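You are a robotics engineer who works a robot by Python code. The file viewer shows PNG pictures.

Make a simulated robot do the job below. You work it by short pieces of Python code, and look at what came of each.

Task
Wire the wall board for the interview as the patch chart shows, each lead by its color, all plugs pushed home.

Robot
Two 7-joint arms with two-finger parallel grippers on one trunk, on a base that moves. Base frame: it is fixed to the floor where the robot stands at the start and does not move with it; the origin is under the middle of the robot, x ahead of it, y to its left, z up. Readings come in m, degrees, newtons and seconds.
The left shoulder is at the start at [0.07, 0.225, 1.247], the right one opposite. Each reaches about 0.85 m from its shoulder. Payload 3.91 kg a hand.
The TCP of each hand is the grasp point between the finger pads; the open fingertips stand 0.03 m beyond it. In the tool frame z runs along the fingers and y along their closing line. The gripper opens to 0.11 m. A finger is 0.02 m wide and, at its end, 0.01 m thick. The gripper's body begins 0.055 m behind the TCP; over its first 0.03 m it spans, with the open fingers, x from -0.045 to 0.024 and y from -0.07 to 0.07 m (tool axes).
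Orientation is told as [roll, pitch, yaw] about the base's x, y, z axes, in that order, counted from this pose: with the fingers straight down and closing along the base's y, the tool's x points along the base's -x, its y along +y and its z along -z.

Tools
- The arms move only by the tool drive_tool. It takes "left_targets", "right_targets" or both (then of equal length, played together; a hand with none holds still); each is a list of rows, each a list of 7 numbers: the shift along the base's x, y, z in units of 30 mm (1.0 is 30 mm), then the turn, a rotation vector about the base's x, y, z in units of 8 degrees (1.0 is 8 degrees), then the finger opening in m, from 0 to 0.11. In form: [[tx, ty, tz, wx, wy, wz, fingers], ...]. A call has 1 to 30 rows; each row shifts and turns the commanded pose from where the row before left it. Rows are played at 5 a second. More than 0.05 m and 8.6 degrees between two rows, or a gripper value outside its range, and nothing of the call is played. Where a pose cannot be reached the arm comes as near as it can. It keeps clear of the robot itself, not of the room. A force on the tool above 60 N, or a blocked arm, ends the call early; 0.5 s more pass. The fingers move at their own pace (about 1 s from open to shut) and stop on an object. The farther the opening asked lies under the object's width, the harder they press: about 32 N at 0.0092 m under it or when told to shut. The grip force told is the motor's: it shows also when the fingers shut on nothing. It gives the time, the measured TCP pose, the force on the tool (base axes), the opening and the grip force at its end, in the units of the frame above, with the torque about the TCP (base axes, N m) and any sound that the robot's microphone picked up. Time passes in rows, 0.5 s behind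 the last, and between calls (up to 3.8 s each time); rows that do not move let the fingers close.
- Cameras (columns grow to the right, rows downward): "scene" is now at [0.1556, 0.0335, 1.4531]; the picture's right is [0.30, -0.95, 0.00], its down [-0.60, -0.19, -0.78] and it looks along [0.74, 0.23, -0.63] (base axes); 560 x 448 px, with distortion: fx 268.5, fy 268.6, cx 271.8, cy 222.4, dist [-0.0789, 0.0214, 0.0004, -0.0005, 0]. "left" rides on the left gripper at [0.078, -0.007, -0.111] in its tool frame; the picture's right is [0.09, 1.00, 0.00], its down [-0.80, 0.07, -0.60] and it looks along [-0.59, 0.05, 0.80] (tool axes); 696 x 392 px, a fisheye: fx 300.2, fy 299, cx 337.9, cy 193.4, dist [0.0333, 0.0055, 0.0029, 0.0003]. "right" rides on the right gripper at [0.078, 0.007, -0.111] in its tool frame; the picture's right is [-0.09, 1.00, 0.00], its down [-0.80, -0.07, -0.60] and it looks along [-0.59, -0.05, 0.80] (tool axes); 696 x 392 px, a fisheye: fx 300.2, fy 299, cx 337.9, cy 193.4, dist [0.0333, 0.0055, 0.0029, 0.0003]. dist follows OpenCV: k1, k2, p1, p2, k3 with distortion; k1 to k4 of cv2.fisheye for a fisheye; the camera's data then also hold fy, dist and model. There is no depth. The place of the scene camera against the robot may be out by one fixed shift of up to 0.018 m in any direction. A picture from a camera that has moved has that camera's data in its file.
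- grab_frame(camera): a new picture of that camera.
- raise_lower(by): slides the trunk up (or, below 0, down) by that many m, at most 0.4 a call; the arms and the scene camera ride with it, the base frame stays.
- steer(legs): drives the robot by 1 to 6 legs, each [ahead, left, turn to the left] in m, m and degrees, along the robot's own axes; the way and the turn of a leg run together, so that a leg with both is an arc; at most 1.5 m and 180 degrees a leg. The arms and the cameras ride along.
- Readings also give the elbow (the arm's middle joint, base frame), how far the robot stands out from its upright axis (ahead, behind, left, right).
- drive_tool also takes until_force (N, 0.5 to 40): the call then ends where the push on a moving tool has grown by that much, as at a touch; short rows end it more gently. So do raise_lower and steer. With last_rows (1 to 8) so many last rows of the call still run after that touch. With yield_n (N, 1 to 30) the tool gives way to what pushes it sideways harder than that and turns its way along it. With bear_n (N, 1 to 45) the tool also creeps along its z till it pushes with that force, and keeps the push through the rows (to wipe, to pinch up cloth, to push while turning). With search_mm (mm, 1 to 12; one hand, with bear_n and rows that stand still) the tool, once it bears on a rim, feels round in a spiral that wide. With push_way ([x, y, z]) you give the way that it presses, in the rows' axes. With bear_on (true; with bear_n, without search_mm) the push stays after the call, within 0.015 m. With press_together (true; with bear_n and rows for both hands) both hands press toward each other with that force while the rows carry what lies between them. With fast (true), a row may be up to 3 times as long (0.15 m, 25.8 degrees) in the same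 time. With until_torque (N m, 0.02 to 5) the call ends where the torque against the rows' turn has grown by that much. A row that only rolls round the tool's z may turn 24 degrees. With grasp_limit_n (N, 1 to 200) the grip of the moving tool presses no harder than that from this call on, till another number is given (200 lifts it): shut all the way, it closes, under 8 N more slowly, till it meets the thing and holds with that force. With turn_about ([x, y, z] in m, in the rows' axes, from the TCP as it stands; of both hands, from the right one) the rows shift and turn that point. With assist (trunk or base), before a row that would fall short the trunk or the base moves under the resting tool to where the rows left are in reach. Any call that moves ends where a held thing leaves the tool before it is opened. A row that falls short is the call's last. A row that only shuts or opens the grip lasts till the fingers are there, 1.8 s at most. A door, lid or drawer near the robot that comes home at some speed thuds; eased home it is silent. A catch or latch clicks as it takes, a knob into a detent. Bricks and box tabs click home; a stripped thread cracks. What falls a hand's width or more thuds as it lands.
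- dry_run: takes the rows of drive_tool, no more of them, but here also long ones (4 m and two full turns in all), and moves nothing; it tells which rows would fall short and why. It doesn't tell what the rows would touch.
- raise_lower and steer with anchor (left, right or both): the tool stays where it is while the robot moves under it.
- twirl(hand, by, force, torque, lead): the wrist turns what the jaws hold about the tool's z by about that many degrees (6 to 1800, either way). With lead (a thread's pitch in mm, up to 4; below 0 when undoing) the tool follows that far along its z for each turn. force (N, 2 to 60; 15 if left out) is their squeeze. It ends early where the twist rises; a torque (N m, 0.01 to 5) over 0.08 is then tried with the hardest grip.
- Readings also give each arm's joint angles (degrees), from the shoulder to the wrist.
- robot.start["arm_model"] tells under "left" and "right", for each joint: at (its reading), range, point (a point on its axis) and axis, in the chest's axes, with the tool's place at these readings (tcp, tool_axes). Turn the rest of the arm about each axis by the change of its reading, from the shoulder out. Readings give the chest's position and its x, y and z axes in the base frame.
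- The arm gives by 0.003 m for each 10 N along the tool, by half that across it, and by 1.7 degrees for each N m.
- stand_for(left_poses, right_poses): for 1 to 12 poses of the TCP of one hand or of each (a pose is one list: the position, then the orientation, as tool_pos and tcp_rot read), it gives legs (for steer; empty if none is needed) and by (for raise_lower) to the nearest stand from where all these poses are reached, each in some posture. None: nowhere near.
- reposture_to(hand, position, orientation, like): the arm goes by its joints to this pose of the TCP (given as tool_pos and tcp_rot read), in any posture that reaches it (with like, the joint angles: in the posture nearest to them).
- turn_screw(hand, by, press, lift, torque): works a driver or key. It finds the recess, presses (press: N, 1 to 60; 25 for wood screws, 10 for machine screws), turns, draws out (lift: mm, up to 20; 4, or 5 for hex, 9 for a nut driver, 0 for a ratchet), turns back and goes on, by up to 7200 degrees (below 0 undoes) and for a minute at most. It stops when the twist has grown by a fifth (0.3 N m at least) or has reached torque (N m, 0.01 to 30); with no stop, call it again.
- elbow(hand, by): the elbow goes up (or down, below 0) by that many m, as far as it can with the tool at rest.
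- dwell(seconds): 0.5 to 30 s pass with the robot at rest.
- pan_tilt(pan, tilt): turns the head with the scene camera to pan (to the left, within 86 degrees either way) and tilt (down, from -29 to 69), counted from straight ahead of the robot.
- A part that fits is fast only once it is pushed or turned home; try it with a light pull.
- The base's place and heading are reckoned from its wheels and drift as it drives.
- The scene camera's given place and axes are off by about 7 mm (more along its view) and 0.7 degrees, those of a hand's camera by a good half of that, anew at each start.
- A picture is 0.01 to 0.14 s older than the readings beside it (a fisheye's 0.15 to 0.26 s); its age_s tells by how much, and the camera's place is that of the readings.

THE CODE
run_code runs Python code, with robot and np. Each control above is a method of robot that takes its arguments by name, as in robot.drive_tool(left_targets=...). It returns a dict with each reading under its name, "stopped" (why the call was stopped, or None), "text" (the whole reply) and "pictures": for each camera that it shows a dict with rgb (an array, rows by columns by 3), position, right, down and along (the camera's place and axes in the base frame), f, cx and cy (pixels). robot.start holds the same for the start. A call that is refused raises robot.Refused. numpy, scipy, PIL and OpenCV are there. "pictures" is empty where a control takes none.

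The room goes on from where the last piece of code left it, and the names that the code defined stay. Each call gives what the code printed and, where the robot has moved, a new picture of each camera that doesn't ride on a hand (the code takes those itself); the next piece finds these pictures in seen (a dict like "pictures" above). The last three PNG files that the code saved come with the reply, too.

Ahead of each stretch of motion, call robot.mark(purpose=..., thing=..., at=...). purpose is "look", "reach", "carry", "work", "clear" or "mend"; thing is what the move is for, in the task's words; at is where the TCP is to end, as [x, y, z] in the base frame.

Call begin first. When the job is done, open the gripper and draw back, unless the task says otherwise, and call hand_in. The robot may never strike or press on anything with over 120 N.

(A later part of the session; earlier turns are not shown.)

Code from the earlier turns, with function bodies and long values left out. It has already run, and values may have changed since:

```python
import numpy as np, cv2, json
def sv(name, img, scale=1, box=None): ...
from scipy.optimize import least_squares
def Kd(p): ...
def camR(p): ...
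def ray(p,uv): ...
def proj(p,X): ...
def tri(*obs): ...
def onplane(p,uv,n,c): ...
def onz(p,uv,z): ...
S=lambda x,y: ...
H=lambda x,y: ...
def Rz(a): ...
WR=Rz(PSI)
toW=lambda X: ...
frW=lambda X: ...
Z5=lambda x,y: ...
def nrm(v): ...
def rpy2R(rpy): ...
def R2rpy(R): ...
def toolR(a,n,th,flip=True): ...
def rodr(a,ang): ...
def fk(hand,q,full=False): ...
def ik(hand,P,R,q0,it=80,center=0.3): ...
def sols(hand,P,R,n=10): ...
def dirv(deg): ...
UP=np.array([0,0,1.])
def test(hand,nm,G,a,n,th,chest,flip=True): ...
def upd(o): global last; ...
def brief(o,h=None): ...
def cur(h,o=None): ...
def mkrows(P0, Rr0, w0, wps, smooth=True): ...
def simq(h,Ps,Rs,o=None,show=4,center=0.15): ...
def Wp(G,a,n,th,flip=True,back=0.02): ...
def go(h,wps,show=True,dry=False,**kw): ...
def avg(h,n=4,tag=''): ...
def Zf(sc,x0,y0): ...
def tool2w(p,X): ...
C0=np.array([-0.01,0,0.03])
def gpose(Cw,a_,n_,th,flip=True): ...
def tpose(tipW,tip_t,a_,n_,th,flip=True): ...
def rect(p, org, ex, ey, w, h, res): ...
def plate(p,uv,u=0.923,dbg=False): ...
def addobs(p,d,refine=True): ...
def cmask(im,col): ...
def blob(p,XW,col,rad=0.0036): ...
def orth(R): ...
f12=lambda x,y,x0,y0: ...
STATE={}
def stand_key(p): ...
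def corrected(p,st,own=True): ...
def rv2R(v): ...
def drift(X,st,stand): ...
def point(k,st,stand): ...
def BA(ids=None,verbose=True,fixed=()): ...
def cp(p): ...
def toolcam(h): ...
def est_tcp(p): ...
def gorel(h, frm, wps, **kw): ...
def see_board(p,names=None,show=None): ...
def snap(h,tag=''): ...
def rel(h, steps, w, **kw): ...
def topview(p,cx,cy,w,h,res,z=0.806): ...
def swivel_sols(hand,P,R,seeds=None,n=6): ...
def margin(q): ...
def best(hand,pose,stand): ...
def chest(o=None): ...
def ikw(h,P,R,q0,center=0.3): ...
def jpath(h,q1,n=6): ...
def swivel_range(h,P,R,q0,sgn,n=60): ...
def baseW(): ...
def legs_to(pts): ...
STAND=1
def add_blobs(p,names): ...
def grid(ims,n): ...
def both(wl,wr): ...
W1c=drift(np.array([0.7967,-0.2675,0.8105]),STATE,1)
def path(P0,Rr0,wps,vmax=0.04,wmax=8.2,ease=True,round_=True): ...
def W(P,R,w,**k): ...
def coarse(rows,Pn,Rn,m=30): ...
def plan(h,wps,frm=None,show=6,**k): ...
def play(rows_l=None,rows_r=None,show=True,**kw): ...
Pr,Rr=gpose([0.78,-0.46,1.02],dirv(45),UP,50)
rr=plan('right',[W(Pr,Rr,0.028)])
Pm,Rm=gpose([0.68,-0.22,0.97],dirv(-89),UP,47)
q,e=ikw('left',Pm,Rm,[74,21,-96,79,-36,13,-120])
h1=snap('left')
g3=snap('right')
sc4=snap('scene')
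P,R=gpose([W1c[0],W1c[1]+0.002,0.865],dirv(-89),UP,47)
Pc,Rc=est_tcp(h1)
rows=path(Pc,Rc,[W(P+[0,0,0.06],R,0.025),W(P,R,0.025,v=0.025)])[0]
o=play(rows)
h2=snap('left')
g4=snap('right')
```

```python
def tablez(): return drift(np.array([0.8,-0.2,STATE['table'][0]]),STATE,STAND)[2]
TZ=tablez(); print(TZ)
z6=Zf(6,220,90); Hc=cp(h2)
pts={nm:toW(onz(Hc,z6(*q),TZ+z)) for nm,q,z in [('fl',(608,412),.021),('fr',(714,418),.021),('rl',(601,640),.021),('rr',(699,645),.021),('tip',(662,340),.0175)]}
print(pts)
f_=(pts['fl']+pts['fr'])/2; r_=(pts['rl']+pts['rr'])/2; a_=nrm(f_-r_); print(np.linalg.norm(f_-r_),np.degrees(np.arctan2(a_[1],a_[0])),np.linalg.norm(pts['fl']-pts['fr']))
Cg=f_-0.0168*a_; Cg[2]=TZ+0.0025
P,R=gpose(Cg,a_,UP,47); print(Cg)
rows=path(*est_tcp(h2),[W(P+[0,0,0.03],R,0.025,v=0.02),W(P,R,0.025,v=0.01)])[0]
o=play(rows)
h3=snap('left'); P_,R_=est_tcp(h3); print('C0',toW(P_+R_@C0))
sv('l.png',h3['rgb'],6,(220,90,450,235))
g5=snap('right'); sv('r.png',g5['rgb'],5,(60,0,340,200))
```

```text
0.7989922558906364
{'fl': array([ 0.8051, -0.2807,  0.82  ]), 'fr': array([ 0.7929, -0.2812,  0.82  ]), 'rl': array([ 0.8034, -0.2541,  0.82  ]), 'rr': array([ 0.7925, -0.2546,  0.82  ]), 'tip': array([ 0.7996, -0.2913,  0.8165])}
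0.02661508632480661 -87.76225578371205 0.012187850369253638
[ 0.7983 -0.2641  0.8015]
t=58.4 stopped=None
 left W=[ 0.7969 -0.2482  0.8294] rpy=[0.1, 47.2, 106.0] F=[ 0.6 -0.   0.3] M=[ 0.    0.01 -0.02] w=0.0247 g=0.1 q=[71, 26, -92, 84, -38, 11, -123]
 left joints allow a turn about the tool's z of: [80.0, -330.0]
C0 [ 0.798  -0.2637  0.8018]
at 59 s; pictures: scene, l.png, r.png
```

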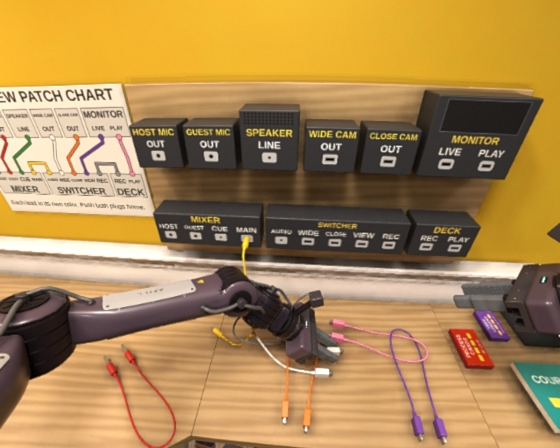

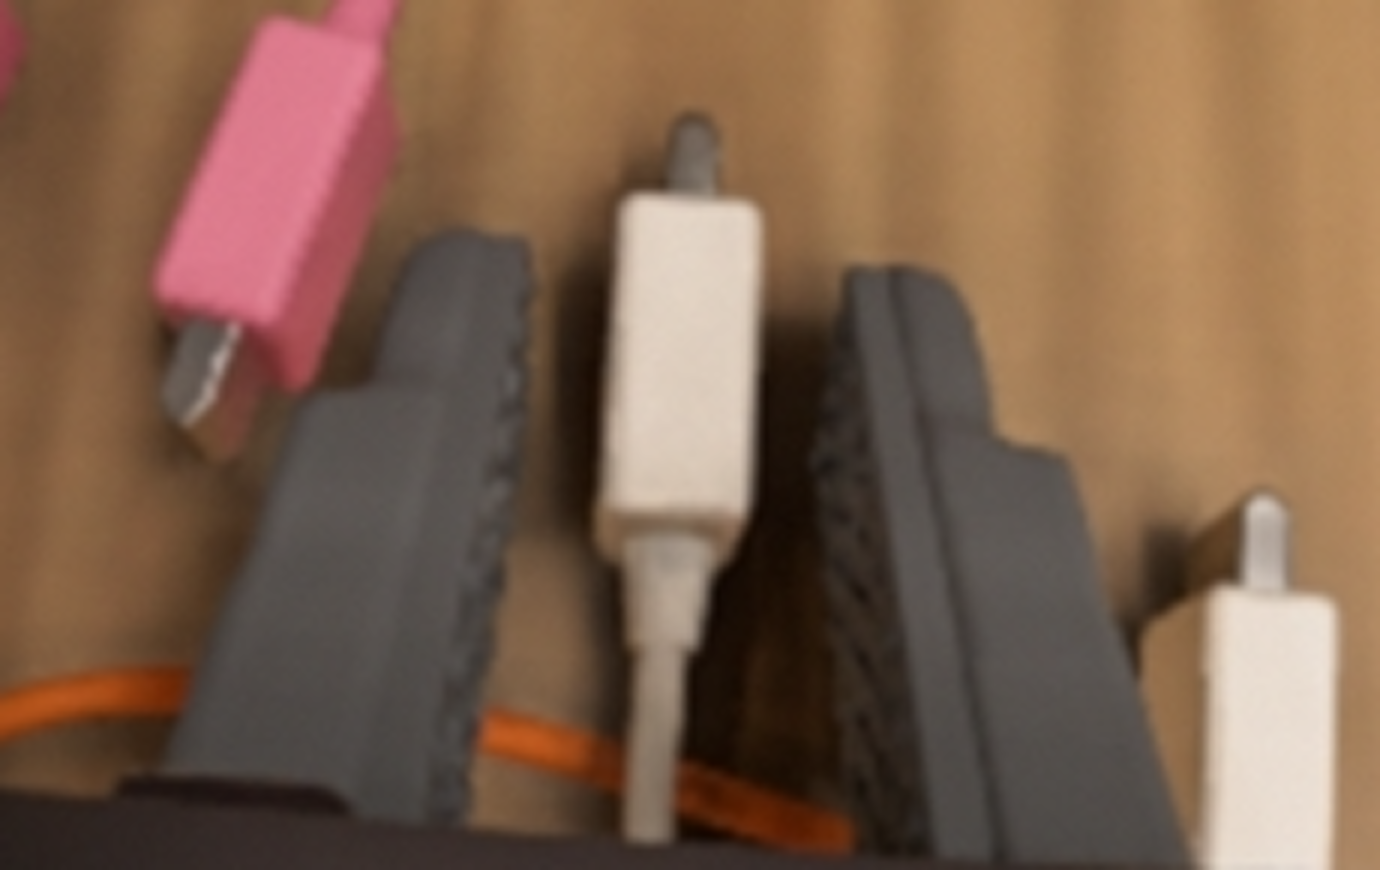

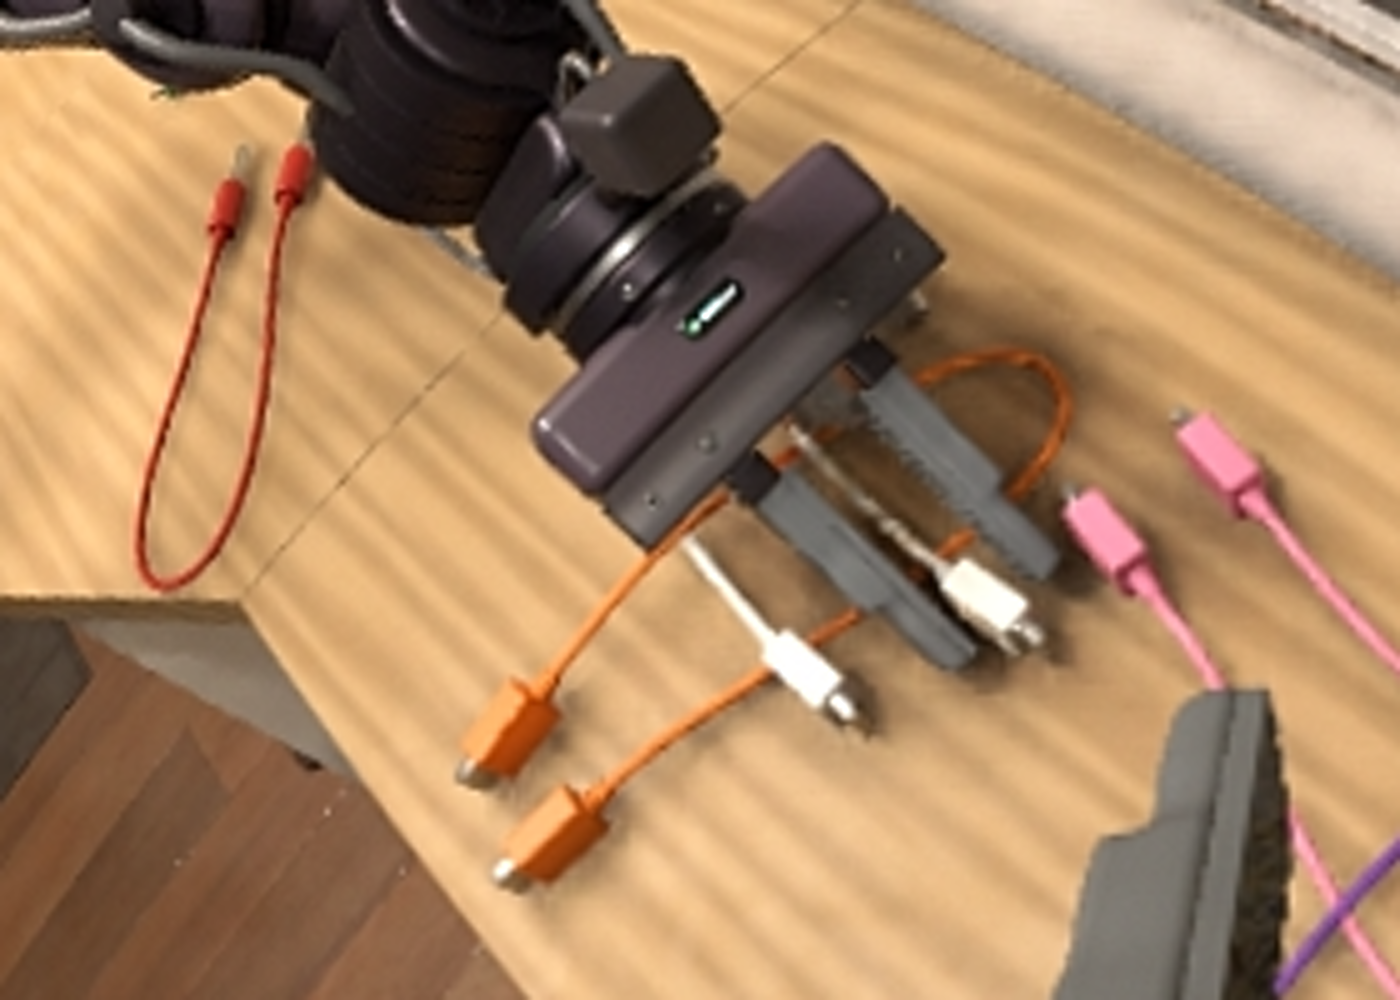

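```python
def shut(h,n=3): return play(**{'rows_'+h[0]:[[0,0,0,0,0,0,0.0]]*n})
o=shut('left')
h4=snap('left','W1 grip'); 
Pc,Rc=cur('left')
Rmid=WR@toolR(dirv(-60),[0.1,0.2,1],47)
Pt=frW([0.79,-0.27,1.05])
robot.mark(purpose='carry',thing='white lead to WIDE CAM OUT',at=list(frW([0.87,-0.21,1.213])))
rows=path(Pc,Rc,[W(Pc+[0,0,0.05],Rc,0,v=0.02),W(Pt,Rmid,0,v=0.025)])[0]
o=play(rows)
h5=snap('left'); sv('l.png',np.hstack([h4['rgb'][100:235,270:410],h5['rgb'][100:235,270:410]]),5.5)
g5=snap('right'); sv('r.png',g5['rgb'],4,(20,0,380,200))
sc5=snap('scene'); sv('s.png',sc5['rgb'],5,(170,200,400,440))
```

```text
t=59.7 stopped=None
 left W=[ 0.7969 -0.2479  0.8295] rpy=[0.2, 47.1, 106.0] F=[ 0.1  0.3 -0.4] M=[-0.01  0.   -0.04] w=0.0111 g=32.3 q=[71, 26, -92, 84, -38, 11, -123]
 left joints allow a turn about the tool's z of: [80.0, -330.0]
t=62.3 stopped=None
 left W=[ 0.7911 -0.2705  1.0496] rpy=[15.5, 46.2, 144.4] F=[-0.1  0.4 -0.4] M=[-0.02 -0.03 -0.02] w=0.0111 g=31.6 q=[87, 28, -75, 102, -56, -3, -73]
 left joints allow a turn about the tool's z of: [140.0, -260.0]
at 63 s; pictures: scene, l.png, r.png, s.png
```

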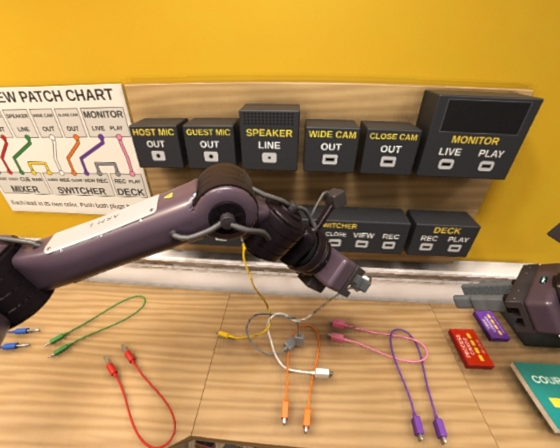

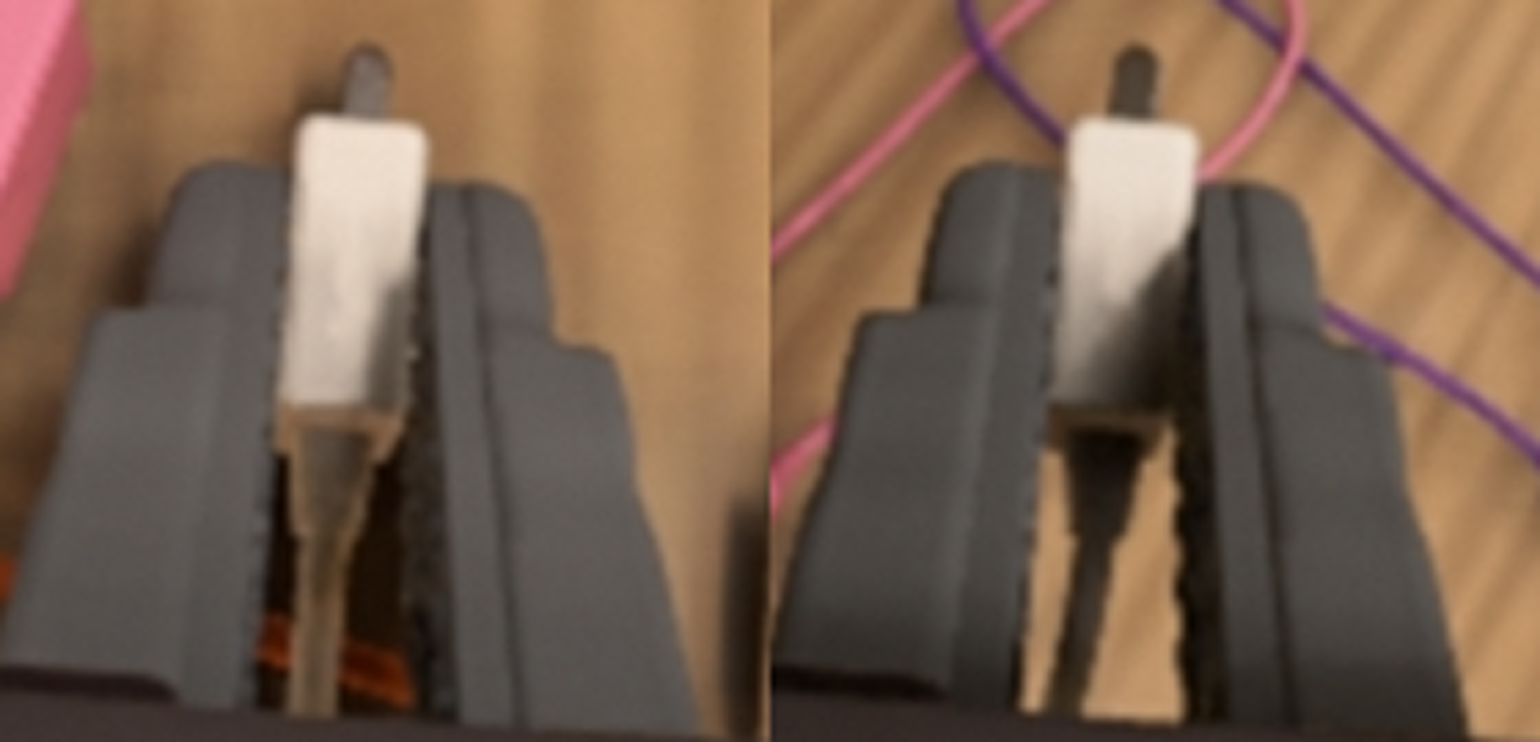

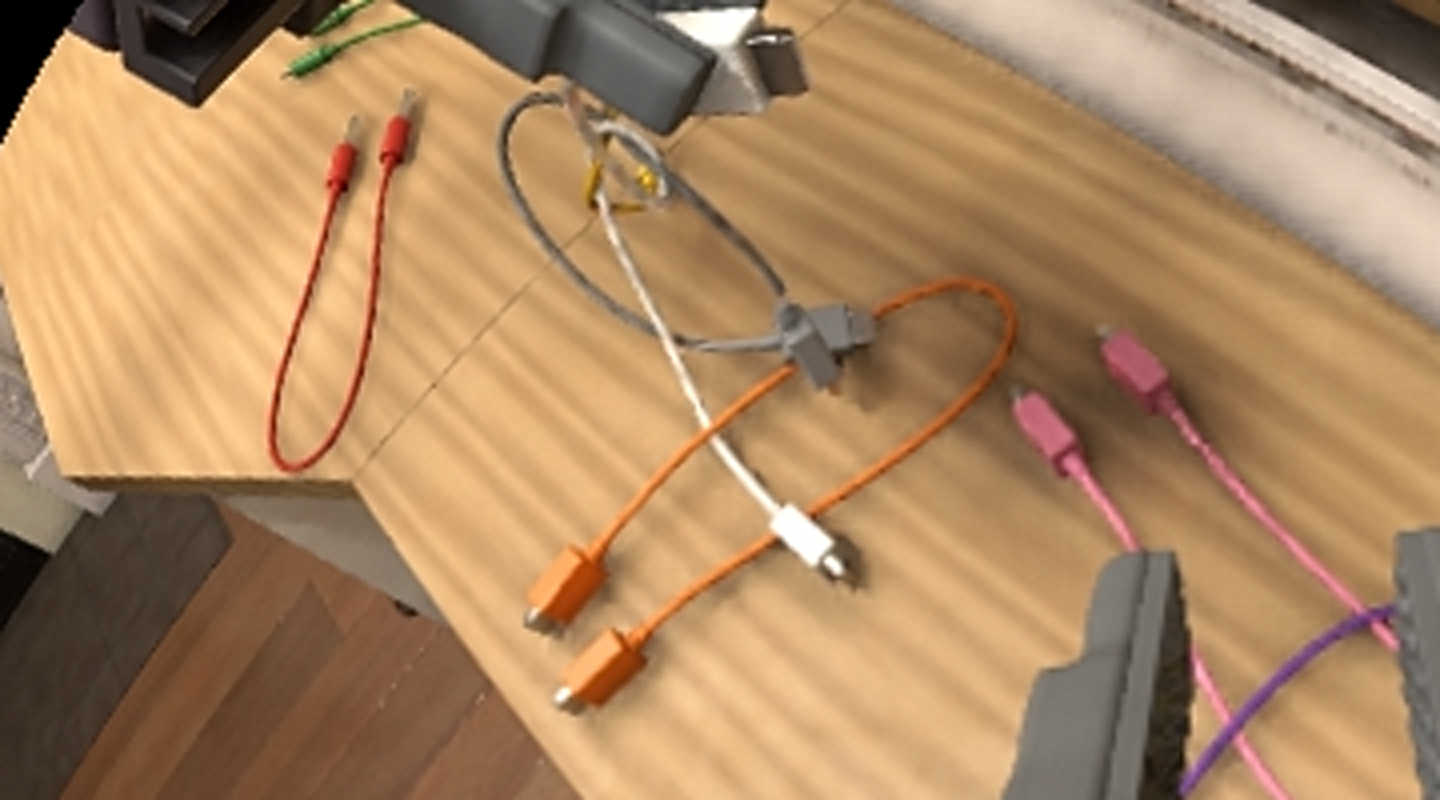

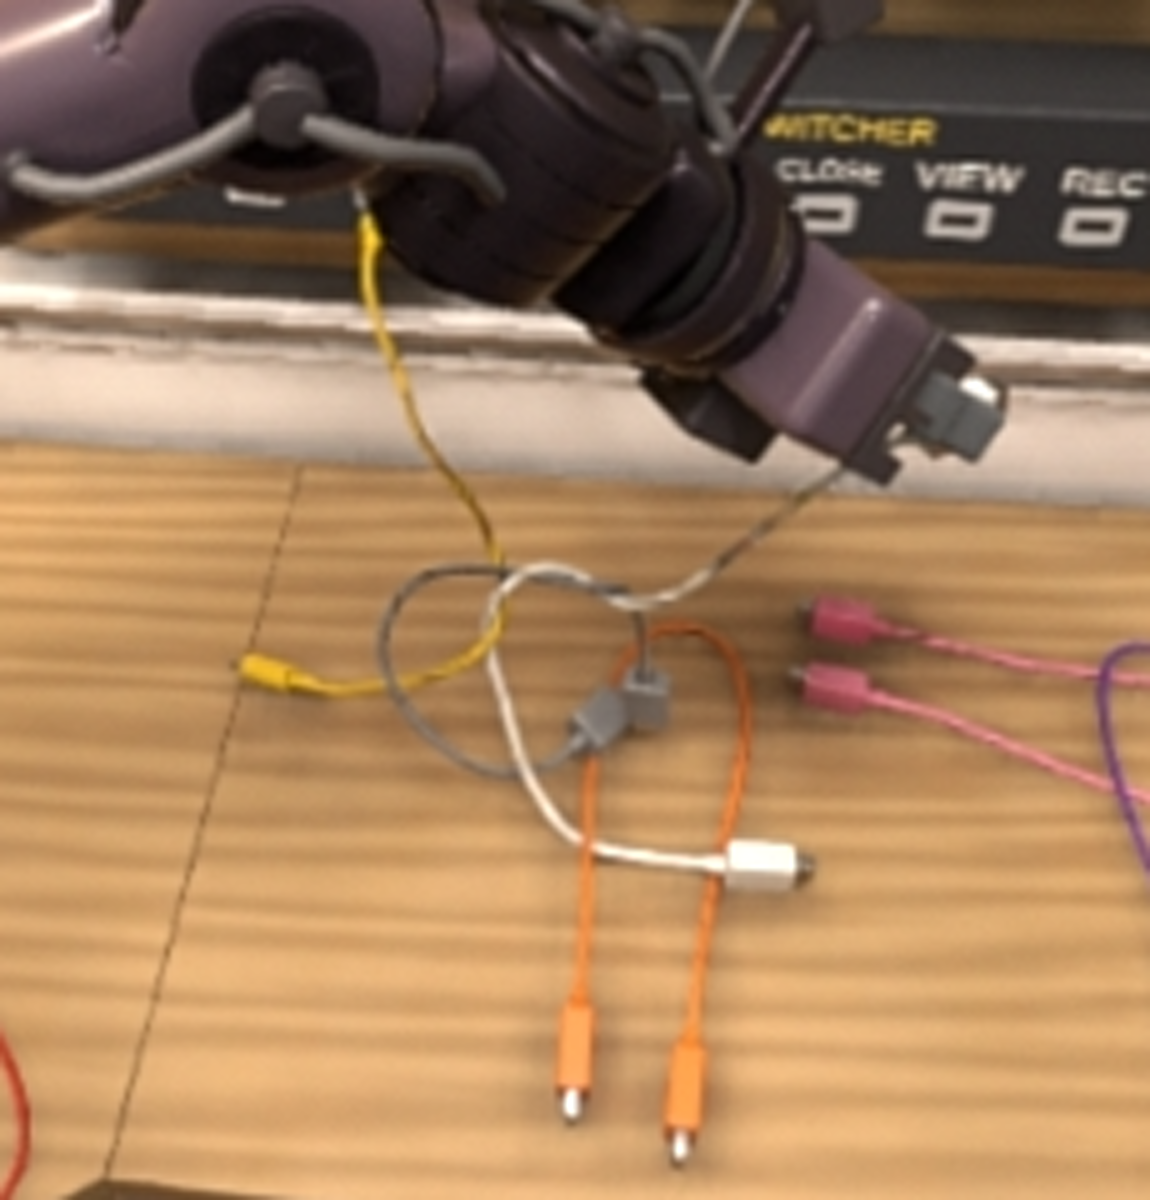

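```python
Pc,Rc=cur('left')
Rins=WR@toolR(dirv(0),[0,1,0],47)
Pt=frW([0.80,-0.21,1.215])
rows=plan('left',[W(Pt,Rins,0,v=0.02)])
o=play(rows,until_force=5)
h6=snap('left'); sv('l.png',h6['rgb'],2)
g6=snap('right'); sv('r.png',g6['rgb'],4,(20,0,380,200))
sc6=snap('scene'); sv('s.png',sc6['rgb'],4,(170,120,400,440))
```

```text
12 rows; every row is in reach
0 [ 88  28 -76 102 -54  -2 -73] 0.0 elb [0.63 0.18 1.16]
6 [ 73  41 -62 115 -36  -9 -40] 0.0 elb [0.58 0.24 1.11]
12 [ 62  39 -49 126 -26 -37  -6] 0.0 elb [0.57 0.23 1.07]
t=71.1 stopped=None
 left W=[ 0.7992 -0.2097  1.2154] rpy=[90.0, -0.1, -119.6] F=[ 0.6  0.4 -0.3] M=[ 0.03 -0.01  0.01] w=0.0110 g=32.2 q=[63, 39, -49, 126, -27, -38, -5]
 left joints allow a turn about the tool's z of: [210.0, -200.0]
at 71 s; pictures: scene, l.png, r.png, s.png
```

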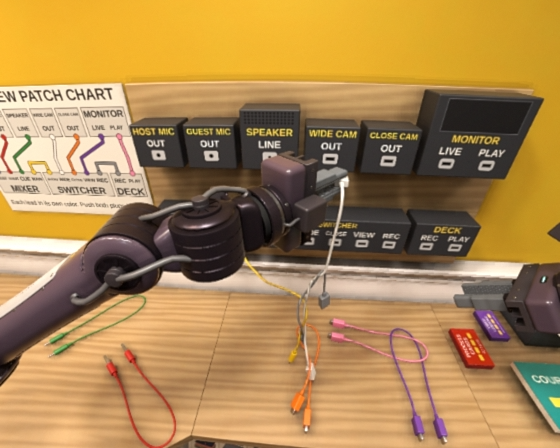

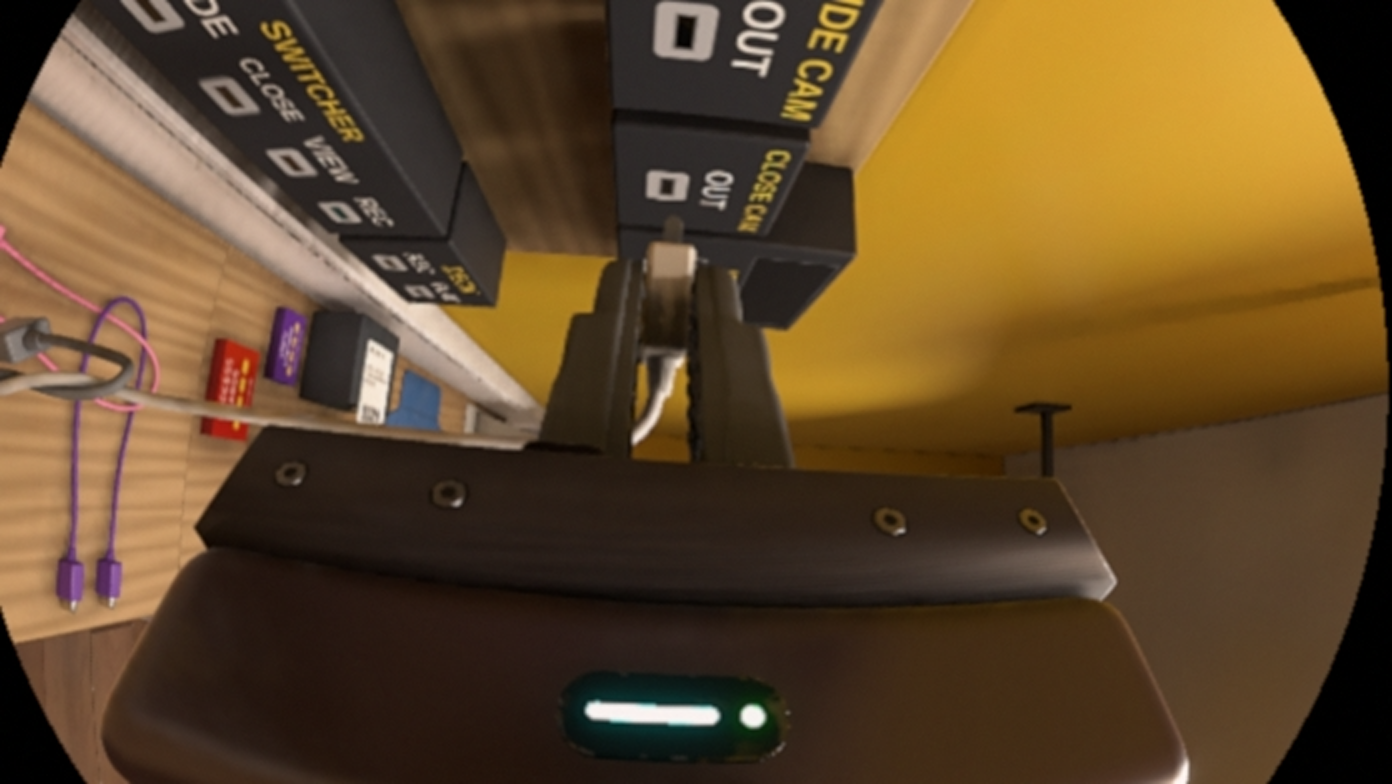

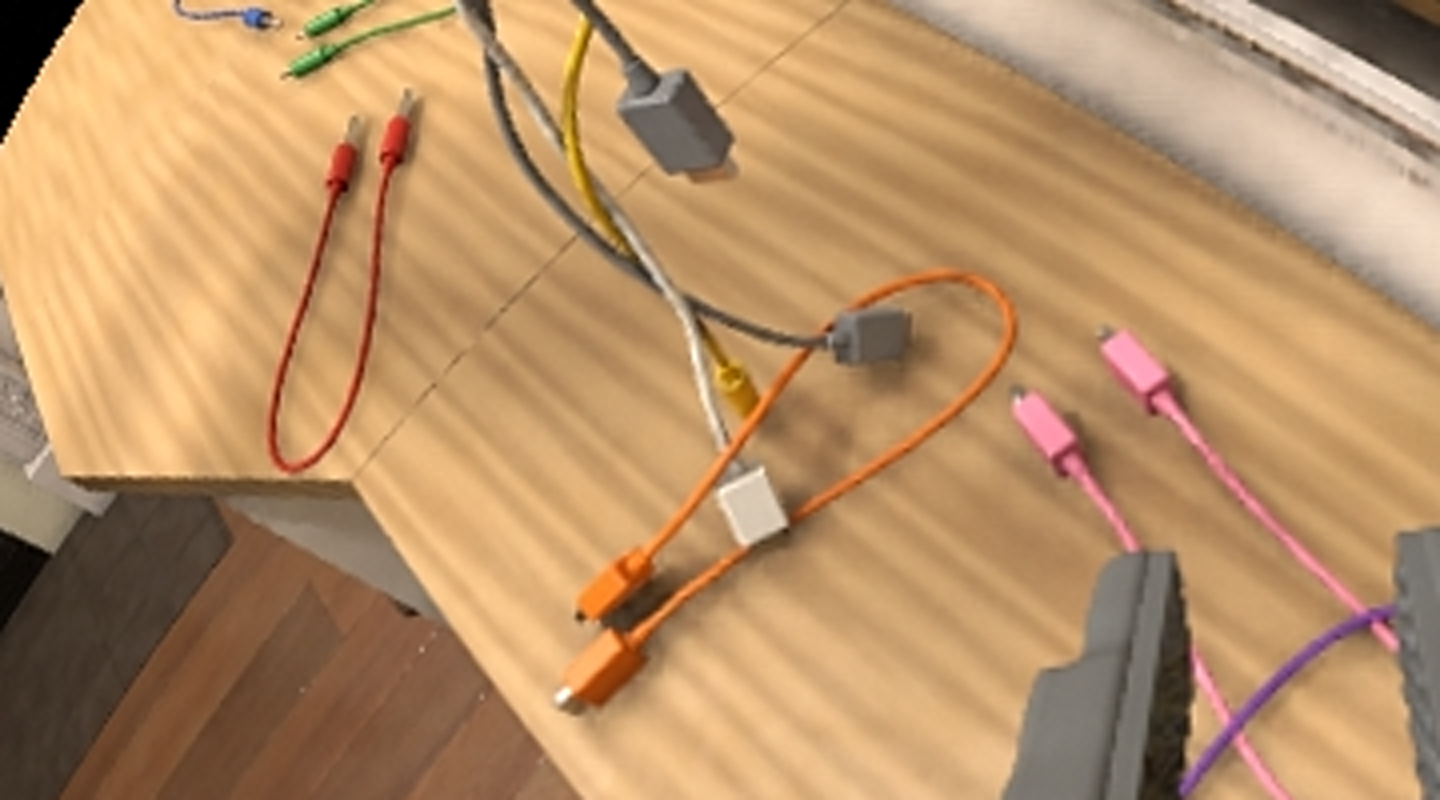

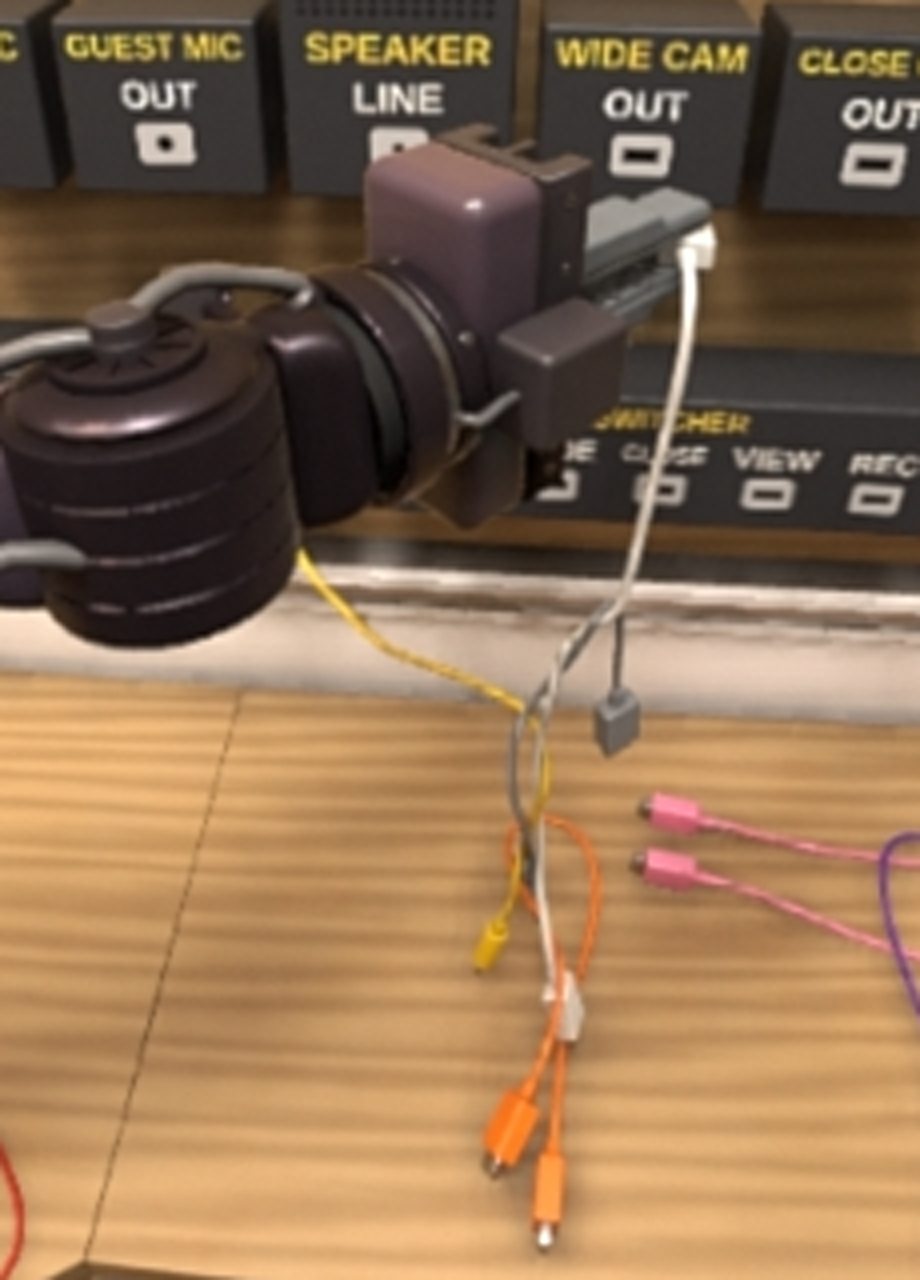

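```python
print(see_board(h6),see_board(sc6),see_board(g6)); st=BA(verbose=True)
z4r=Zf(4,20,0); z4s=Zf(4,170,120)
Gc,Sc,Hc=cp(g6),cp(sc6),cp(h6)
X,e=tri((Gc,z4r(678,122)),(Sc,z4s(616,722)),(Hc,H(15,340))); G1c=toW(X); print('G1',G1c,e)
for nm,ob in dict(W2=[(Gc,z4r(753,507)),(Sc,z4s(567,1005))],yB=[(Gc,z4r(738,390)),(Sc,z4s(489,947))],G2=[(Gc,z4r(872,336)),(Sc,z4s(528,870))],wrap=[(Sc,z4s(612,608)),(Hc,H(128,380))]).items():
    X,e=tri(*ob); print(nm,toW(X),e)
def look(p,XW,size=0.07,res=0.00015):
    dv=nrm(np.array(XW)-toW(p['position'])); ex=nrm(np.cross(dv,[0,0,1.])) if abs(dv[2])<0.97 else nrm(np.cross(dv,[1,0,0.])); ey=np.cross(dv,ex)
    im,X=rect(p,XW,ex,ey,size,size,res); return im,X
VIEWS=[]
def views(ps,XW,size=0.07,res=0.00014,name='a.png'):
    global VIEWS
    VIEWS=[(p,)+look(p,XW,size,res) for p in ps]; sv(name,np.hstack([v[1] for v in VIEWS]))
def vpix(x,y):
    n=VIEWS[0][1].shape[1]; p,im,X=VIEWS[int(x//n)]; return p,proj(p,frW(X[int(round(y)),int(round(x%n))]))
views([Gc,Sc,Hc],G1c)
```

```text
['close', 'view', 'srec', 'widecam', 'closecam'] ['view', 'srec', 'drec', 'dplay', 'hostmic', 'guestmic', 'widecam', 'closecam', 'live', 'mplay'] ['drec', 'dplay']
m_right [-2.9735  2.5346 -2.6423] [-0.1748  0.1814  0.0993] sd [0.2 0.4 0.4] [0.08 0.06 0.07]
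m_left [1.9897 3.2729 5.9372] [ 0.1234  0.2255 -0.1981] sd [0.3 0.5 0.4] [0.11 0.08 0.07]
m_scene [ 2.7082  6.1853 10.2861] [-0.2245 -0.0598  0.143 ] sd [0.9 1.5 0.8] [0.16 0.1  0.08]
s_1 [ 0.983   0.7728 -0.6904] [-0.0283 -0.0569  0.2307] sd [0.3 0.4 0.3] [0.05 0.07 0.06]
board [ 0.9069 -0.0009  1.0341  1.2145 -0.0006 -0.0004] sd [0.0003 0.0013 0.0004 0.0004 0.0004 0.001 ] fing [0.0093 0.0296 0.0006] table [0.8005]
rms {5: 0.3, 1: 0.3, 8: 0.2, 11: 0.2, 10: 0.2, 0: 0.3, 2: 0.2, 3: 0.6, 9: 0.2, 12: 0.3, 13: 0.3, 14: 0.2, 15: 0.2, 17: 0.6, 19: 0.3, 20: 0.2, 21: 0.4, 22: 0.4, 25: 0.4, 24: 0.3, 23: 0.5, 34: 0.7, 36: 0.3, 35: 0.5} misc 0.6
G1 [ 0.7982 -0.2293  0.979 ] [array([-0.7,  0.7]), array([ 0.2, -0.2]), array([-0.2, -1.2])]
W2 [ 0.7429 -0.2179  0.8216] [array([ 0. , -0.2]), array([0.1, 0.1])]
yB [ 0.7699 -0.1762  0.8261] [array([-0.1,  0.4]), array([-0.1, -0.3])]
G2 [ 0.8211 -0.1978  0.8195] [array([ 0.1, -0.5]), array([0.1, 0.3])]
wrap [ 0.7859 -0.2174  1.0627] [array([ 0., -0.]), array([-0.1,  0. ])]
at 71 s; pictures: a.png
```

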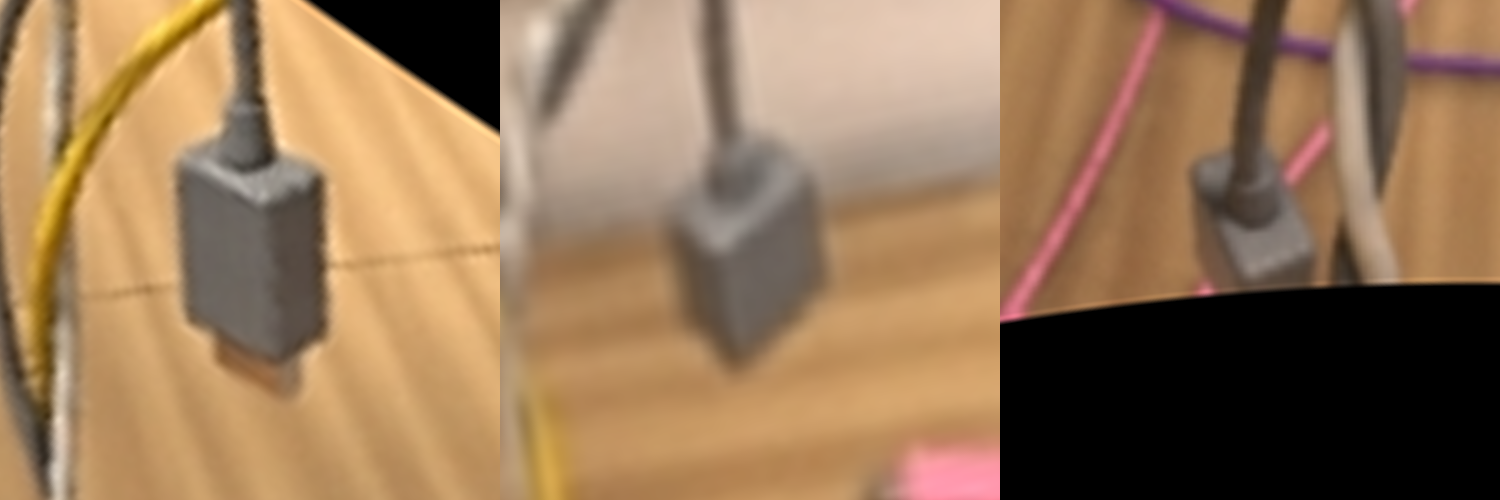

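```python
DIM=np.array([0.0275,0.021,0.012])
def fitbox(obs,c0,a0,w0,dims=None,show=True,prior=None):
    # obs: list of ((sa,sw,st), (x,y) in the views strip); frame a (to tip), w (wide), t=a x w
    a0=nrm(a0); w0=nrm(np.array(w0)-a0*(a0@w0)); Rb=np.c_[a0,w0,np.cross(a0,w0)]
    ob=[(np.array(s,float),)+vpix(*xy) for s,xy in obs]
    def f(x):
        Rq=rv2R(x[3:6])@Rb; D=DIM+x[6:9]; r=[]
        for s,p,uv in ob: r+=list((proj(p,frW(c0+x[:3]+Rq@(s*D/2)))-uv)/0.6)
        r+=list(x[6:9]/(dims or 1e-5))+list(x[:3]/0.03)+list(x[3:6]/1.0)
        if prior: r+=list(prior(c0+x[:3],Rq))
        return np.array(r)
    s=least_squares(f,np.zeros(9),x_scale=np.r_[[.001]*3,[.05]*3,[.001]*3]); x=s.x; Rq=rv2R(x[3:6])@Rb
    print('c',c0+x[:3],'a',Rq[:,0],'w',Rq[:,1],'dims',DIM+x[6:9],'rms',np.sqrt(np.mean(f(x)[:2*len(ob)]**2))*.6)
    if show: drawbox(c0+x[:3],Rq,DIM+x[6:9])
    return c0+x[:3],Rq
def drawbox(c_,Rq,D=DIM,name='b.png',extra=()):
    ims=[]
    for p,im,X in VIEWS:
        im=im.copy(); n=im.shape[0]; ctr=(X[0,0]+X[-1,-1])/2; ex=X[0,1]-X[0,0]; ey=X[1,0]-X[0,0]; dv=nrm(np.cross(ex,ey)); o_=toW(p['position'])
        def px(Y):
            Z=o_+(Y-o_)*((ctr-o_)@dv)/((Y-o_)@dv)-X[0,0]; return (int(round(Z@ex/(ex@ex))),int(round(Z@ey/(ey@ey))))
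        import itertools
        cs=list(itertools.product((-1,1),repeat=3))
        for s1 in cs:
            for s2 in cs:
                if s1<s2 and sum(i!=j for i,j in zip(s1,s2))==1: cv2.line(im,px(c_+Rq@(np.array(s1)*D/2)),px(c_+Rq@(np.array(s2)*D/2)),(0,255,255),1)
        cv2.line(im,px(c_),px(c_+Rq[:,0]*(D[0]/2+0.01)),(255,0,0),1)
        for Y in extra: cv2.circle(im,px(Y),4,(0,255,0),1)
        ims.append(im)
    sv(name,np.hstack(ims))
# a down, w = (+u,-v): t = a x w = (-u,-v)
G1c,G1R=fitbox([((-1,-1,1),(179,160)),((-1,1,1),(267,200)),((-1,1,-1),(323,178)),((1,-1,1),(189,320)),((1,1,1),(280,362)),((1,1,-1),(326,335)),
 ((-1,-1,-1),(672,215)),((-1,-1,1),(725,255)),((-1,1,1),(808,170)),((-1,1,-1),(765,135)),((1,-1,1),(738,370)),((1,1,1),(825,280))],G1c,[0,0,-1],dirv(-45),dims=0.002)
```

```text
c [ 0.7985 -0.2293  0.979 ] a [ 0.033  -0.1084 -0.9936] w [ 0.5606 -0.821   0.1082] dims [0.0258 0.0183 0.0097] rms 0.331568103696049
at 71 s; pictures: b.png
```

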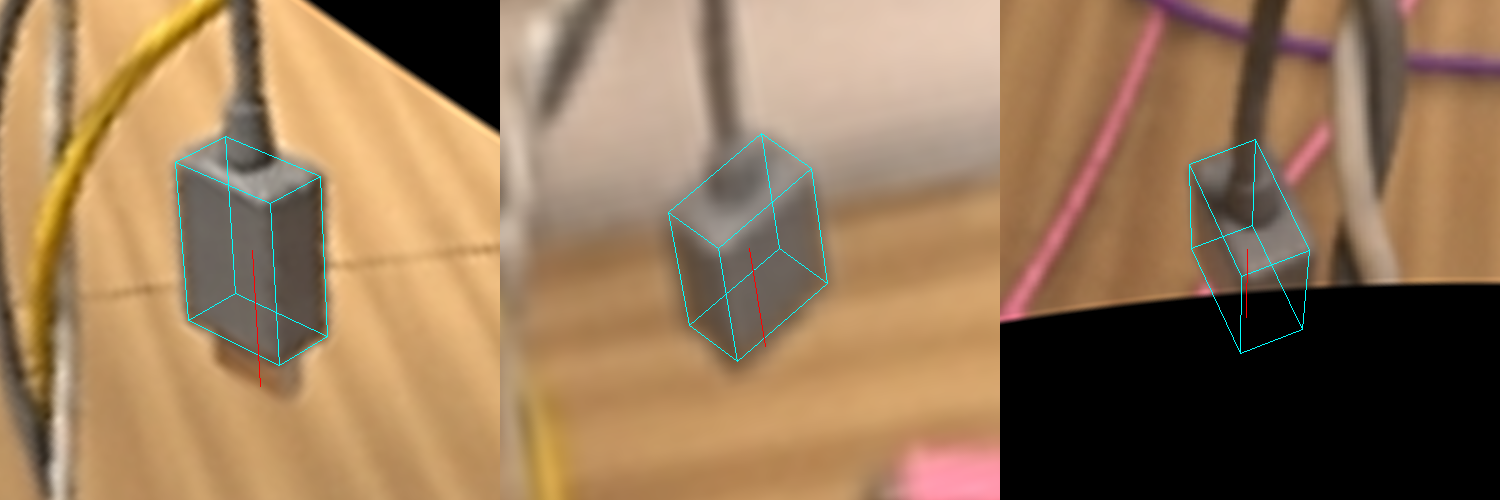

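```python
ims=[]
for p in (Gc,Sc,Hc):
    XW=np.array([0.785,-0.205,0.96]); dv=nrm(XW-toW(p['position'])); ex=nrm(np.cross(dv,[0,0,1.])); ey=np.cross(dv,ex)
    ims.append(rect(p,XW,ex,ey,0.11,0.27,0.00022)[0])
sv('a.png',np.hstack(ims))
sv('b.png',h6['rgb'],10,(0,140,130,230))
sv('c.png',sc5['rgb'],16,(235,300,325,370))
```

```text
at 71 s; pictures: a.png, b.png, c.png
```

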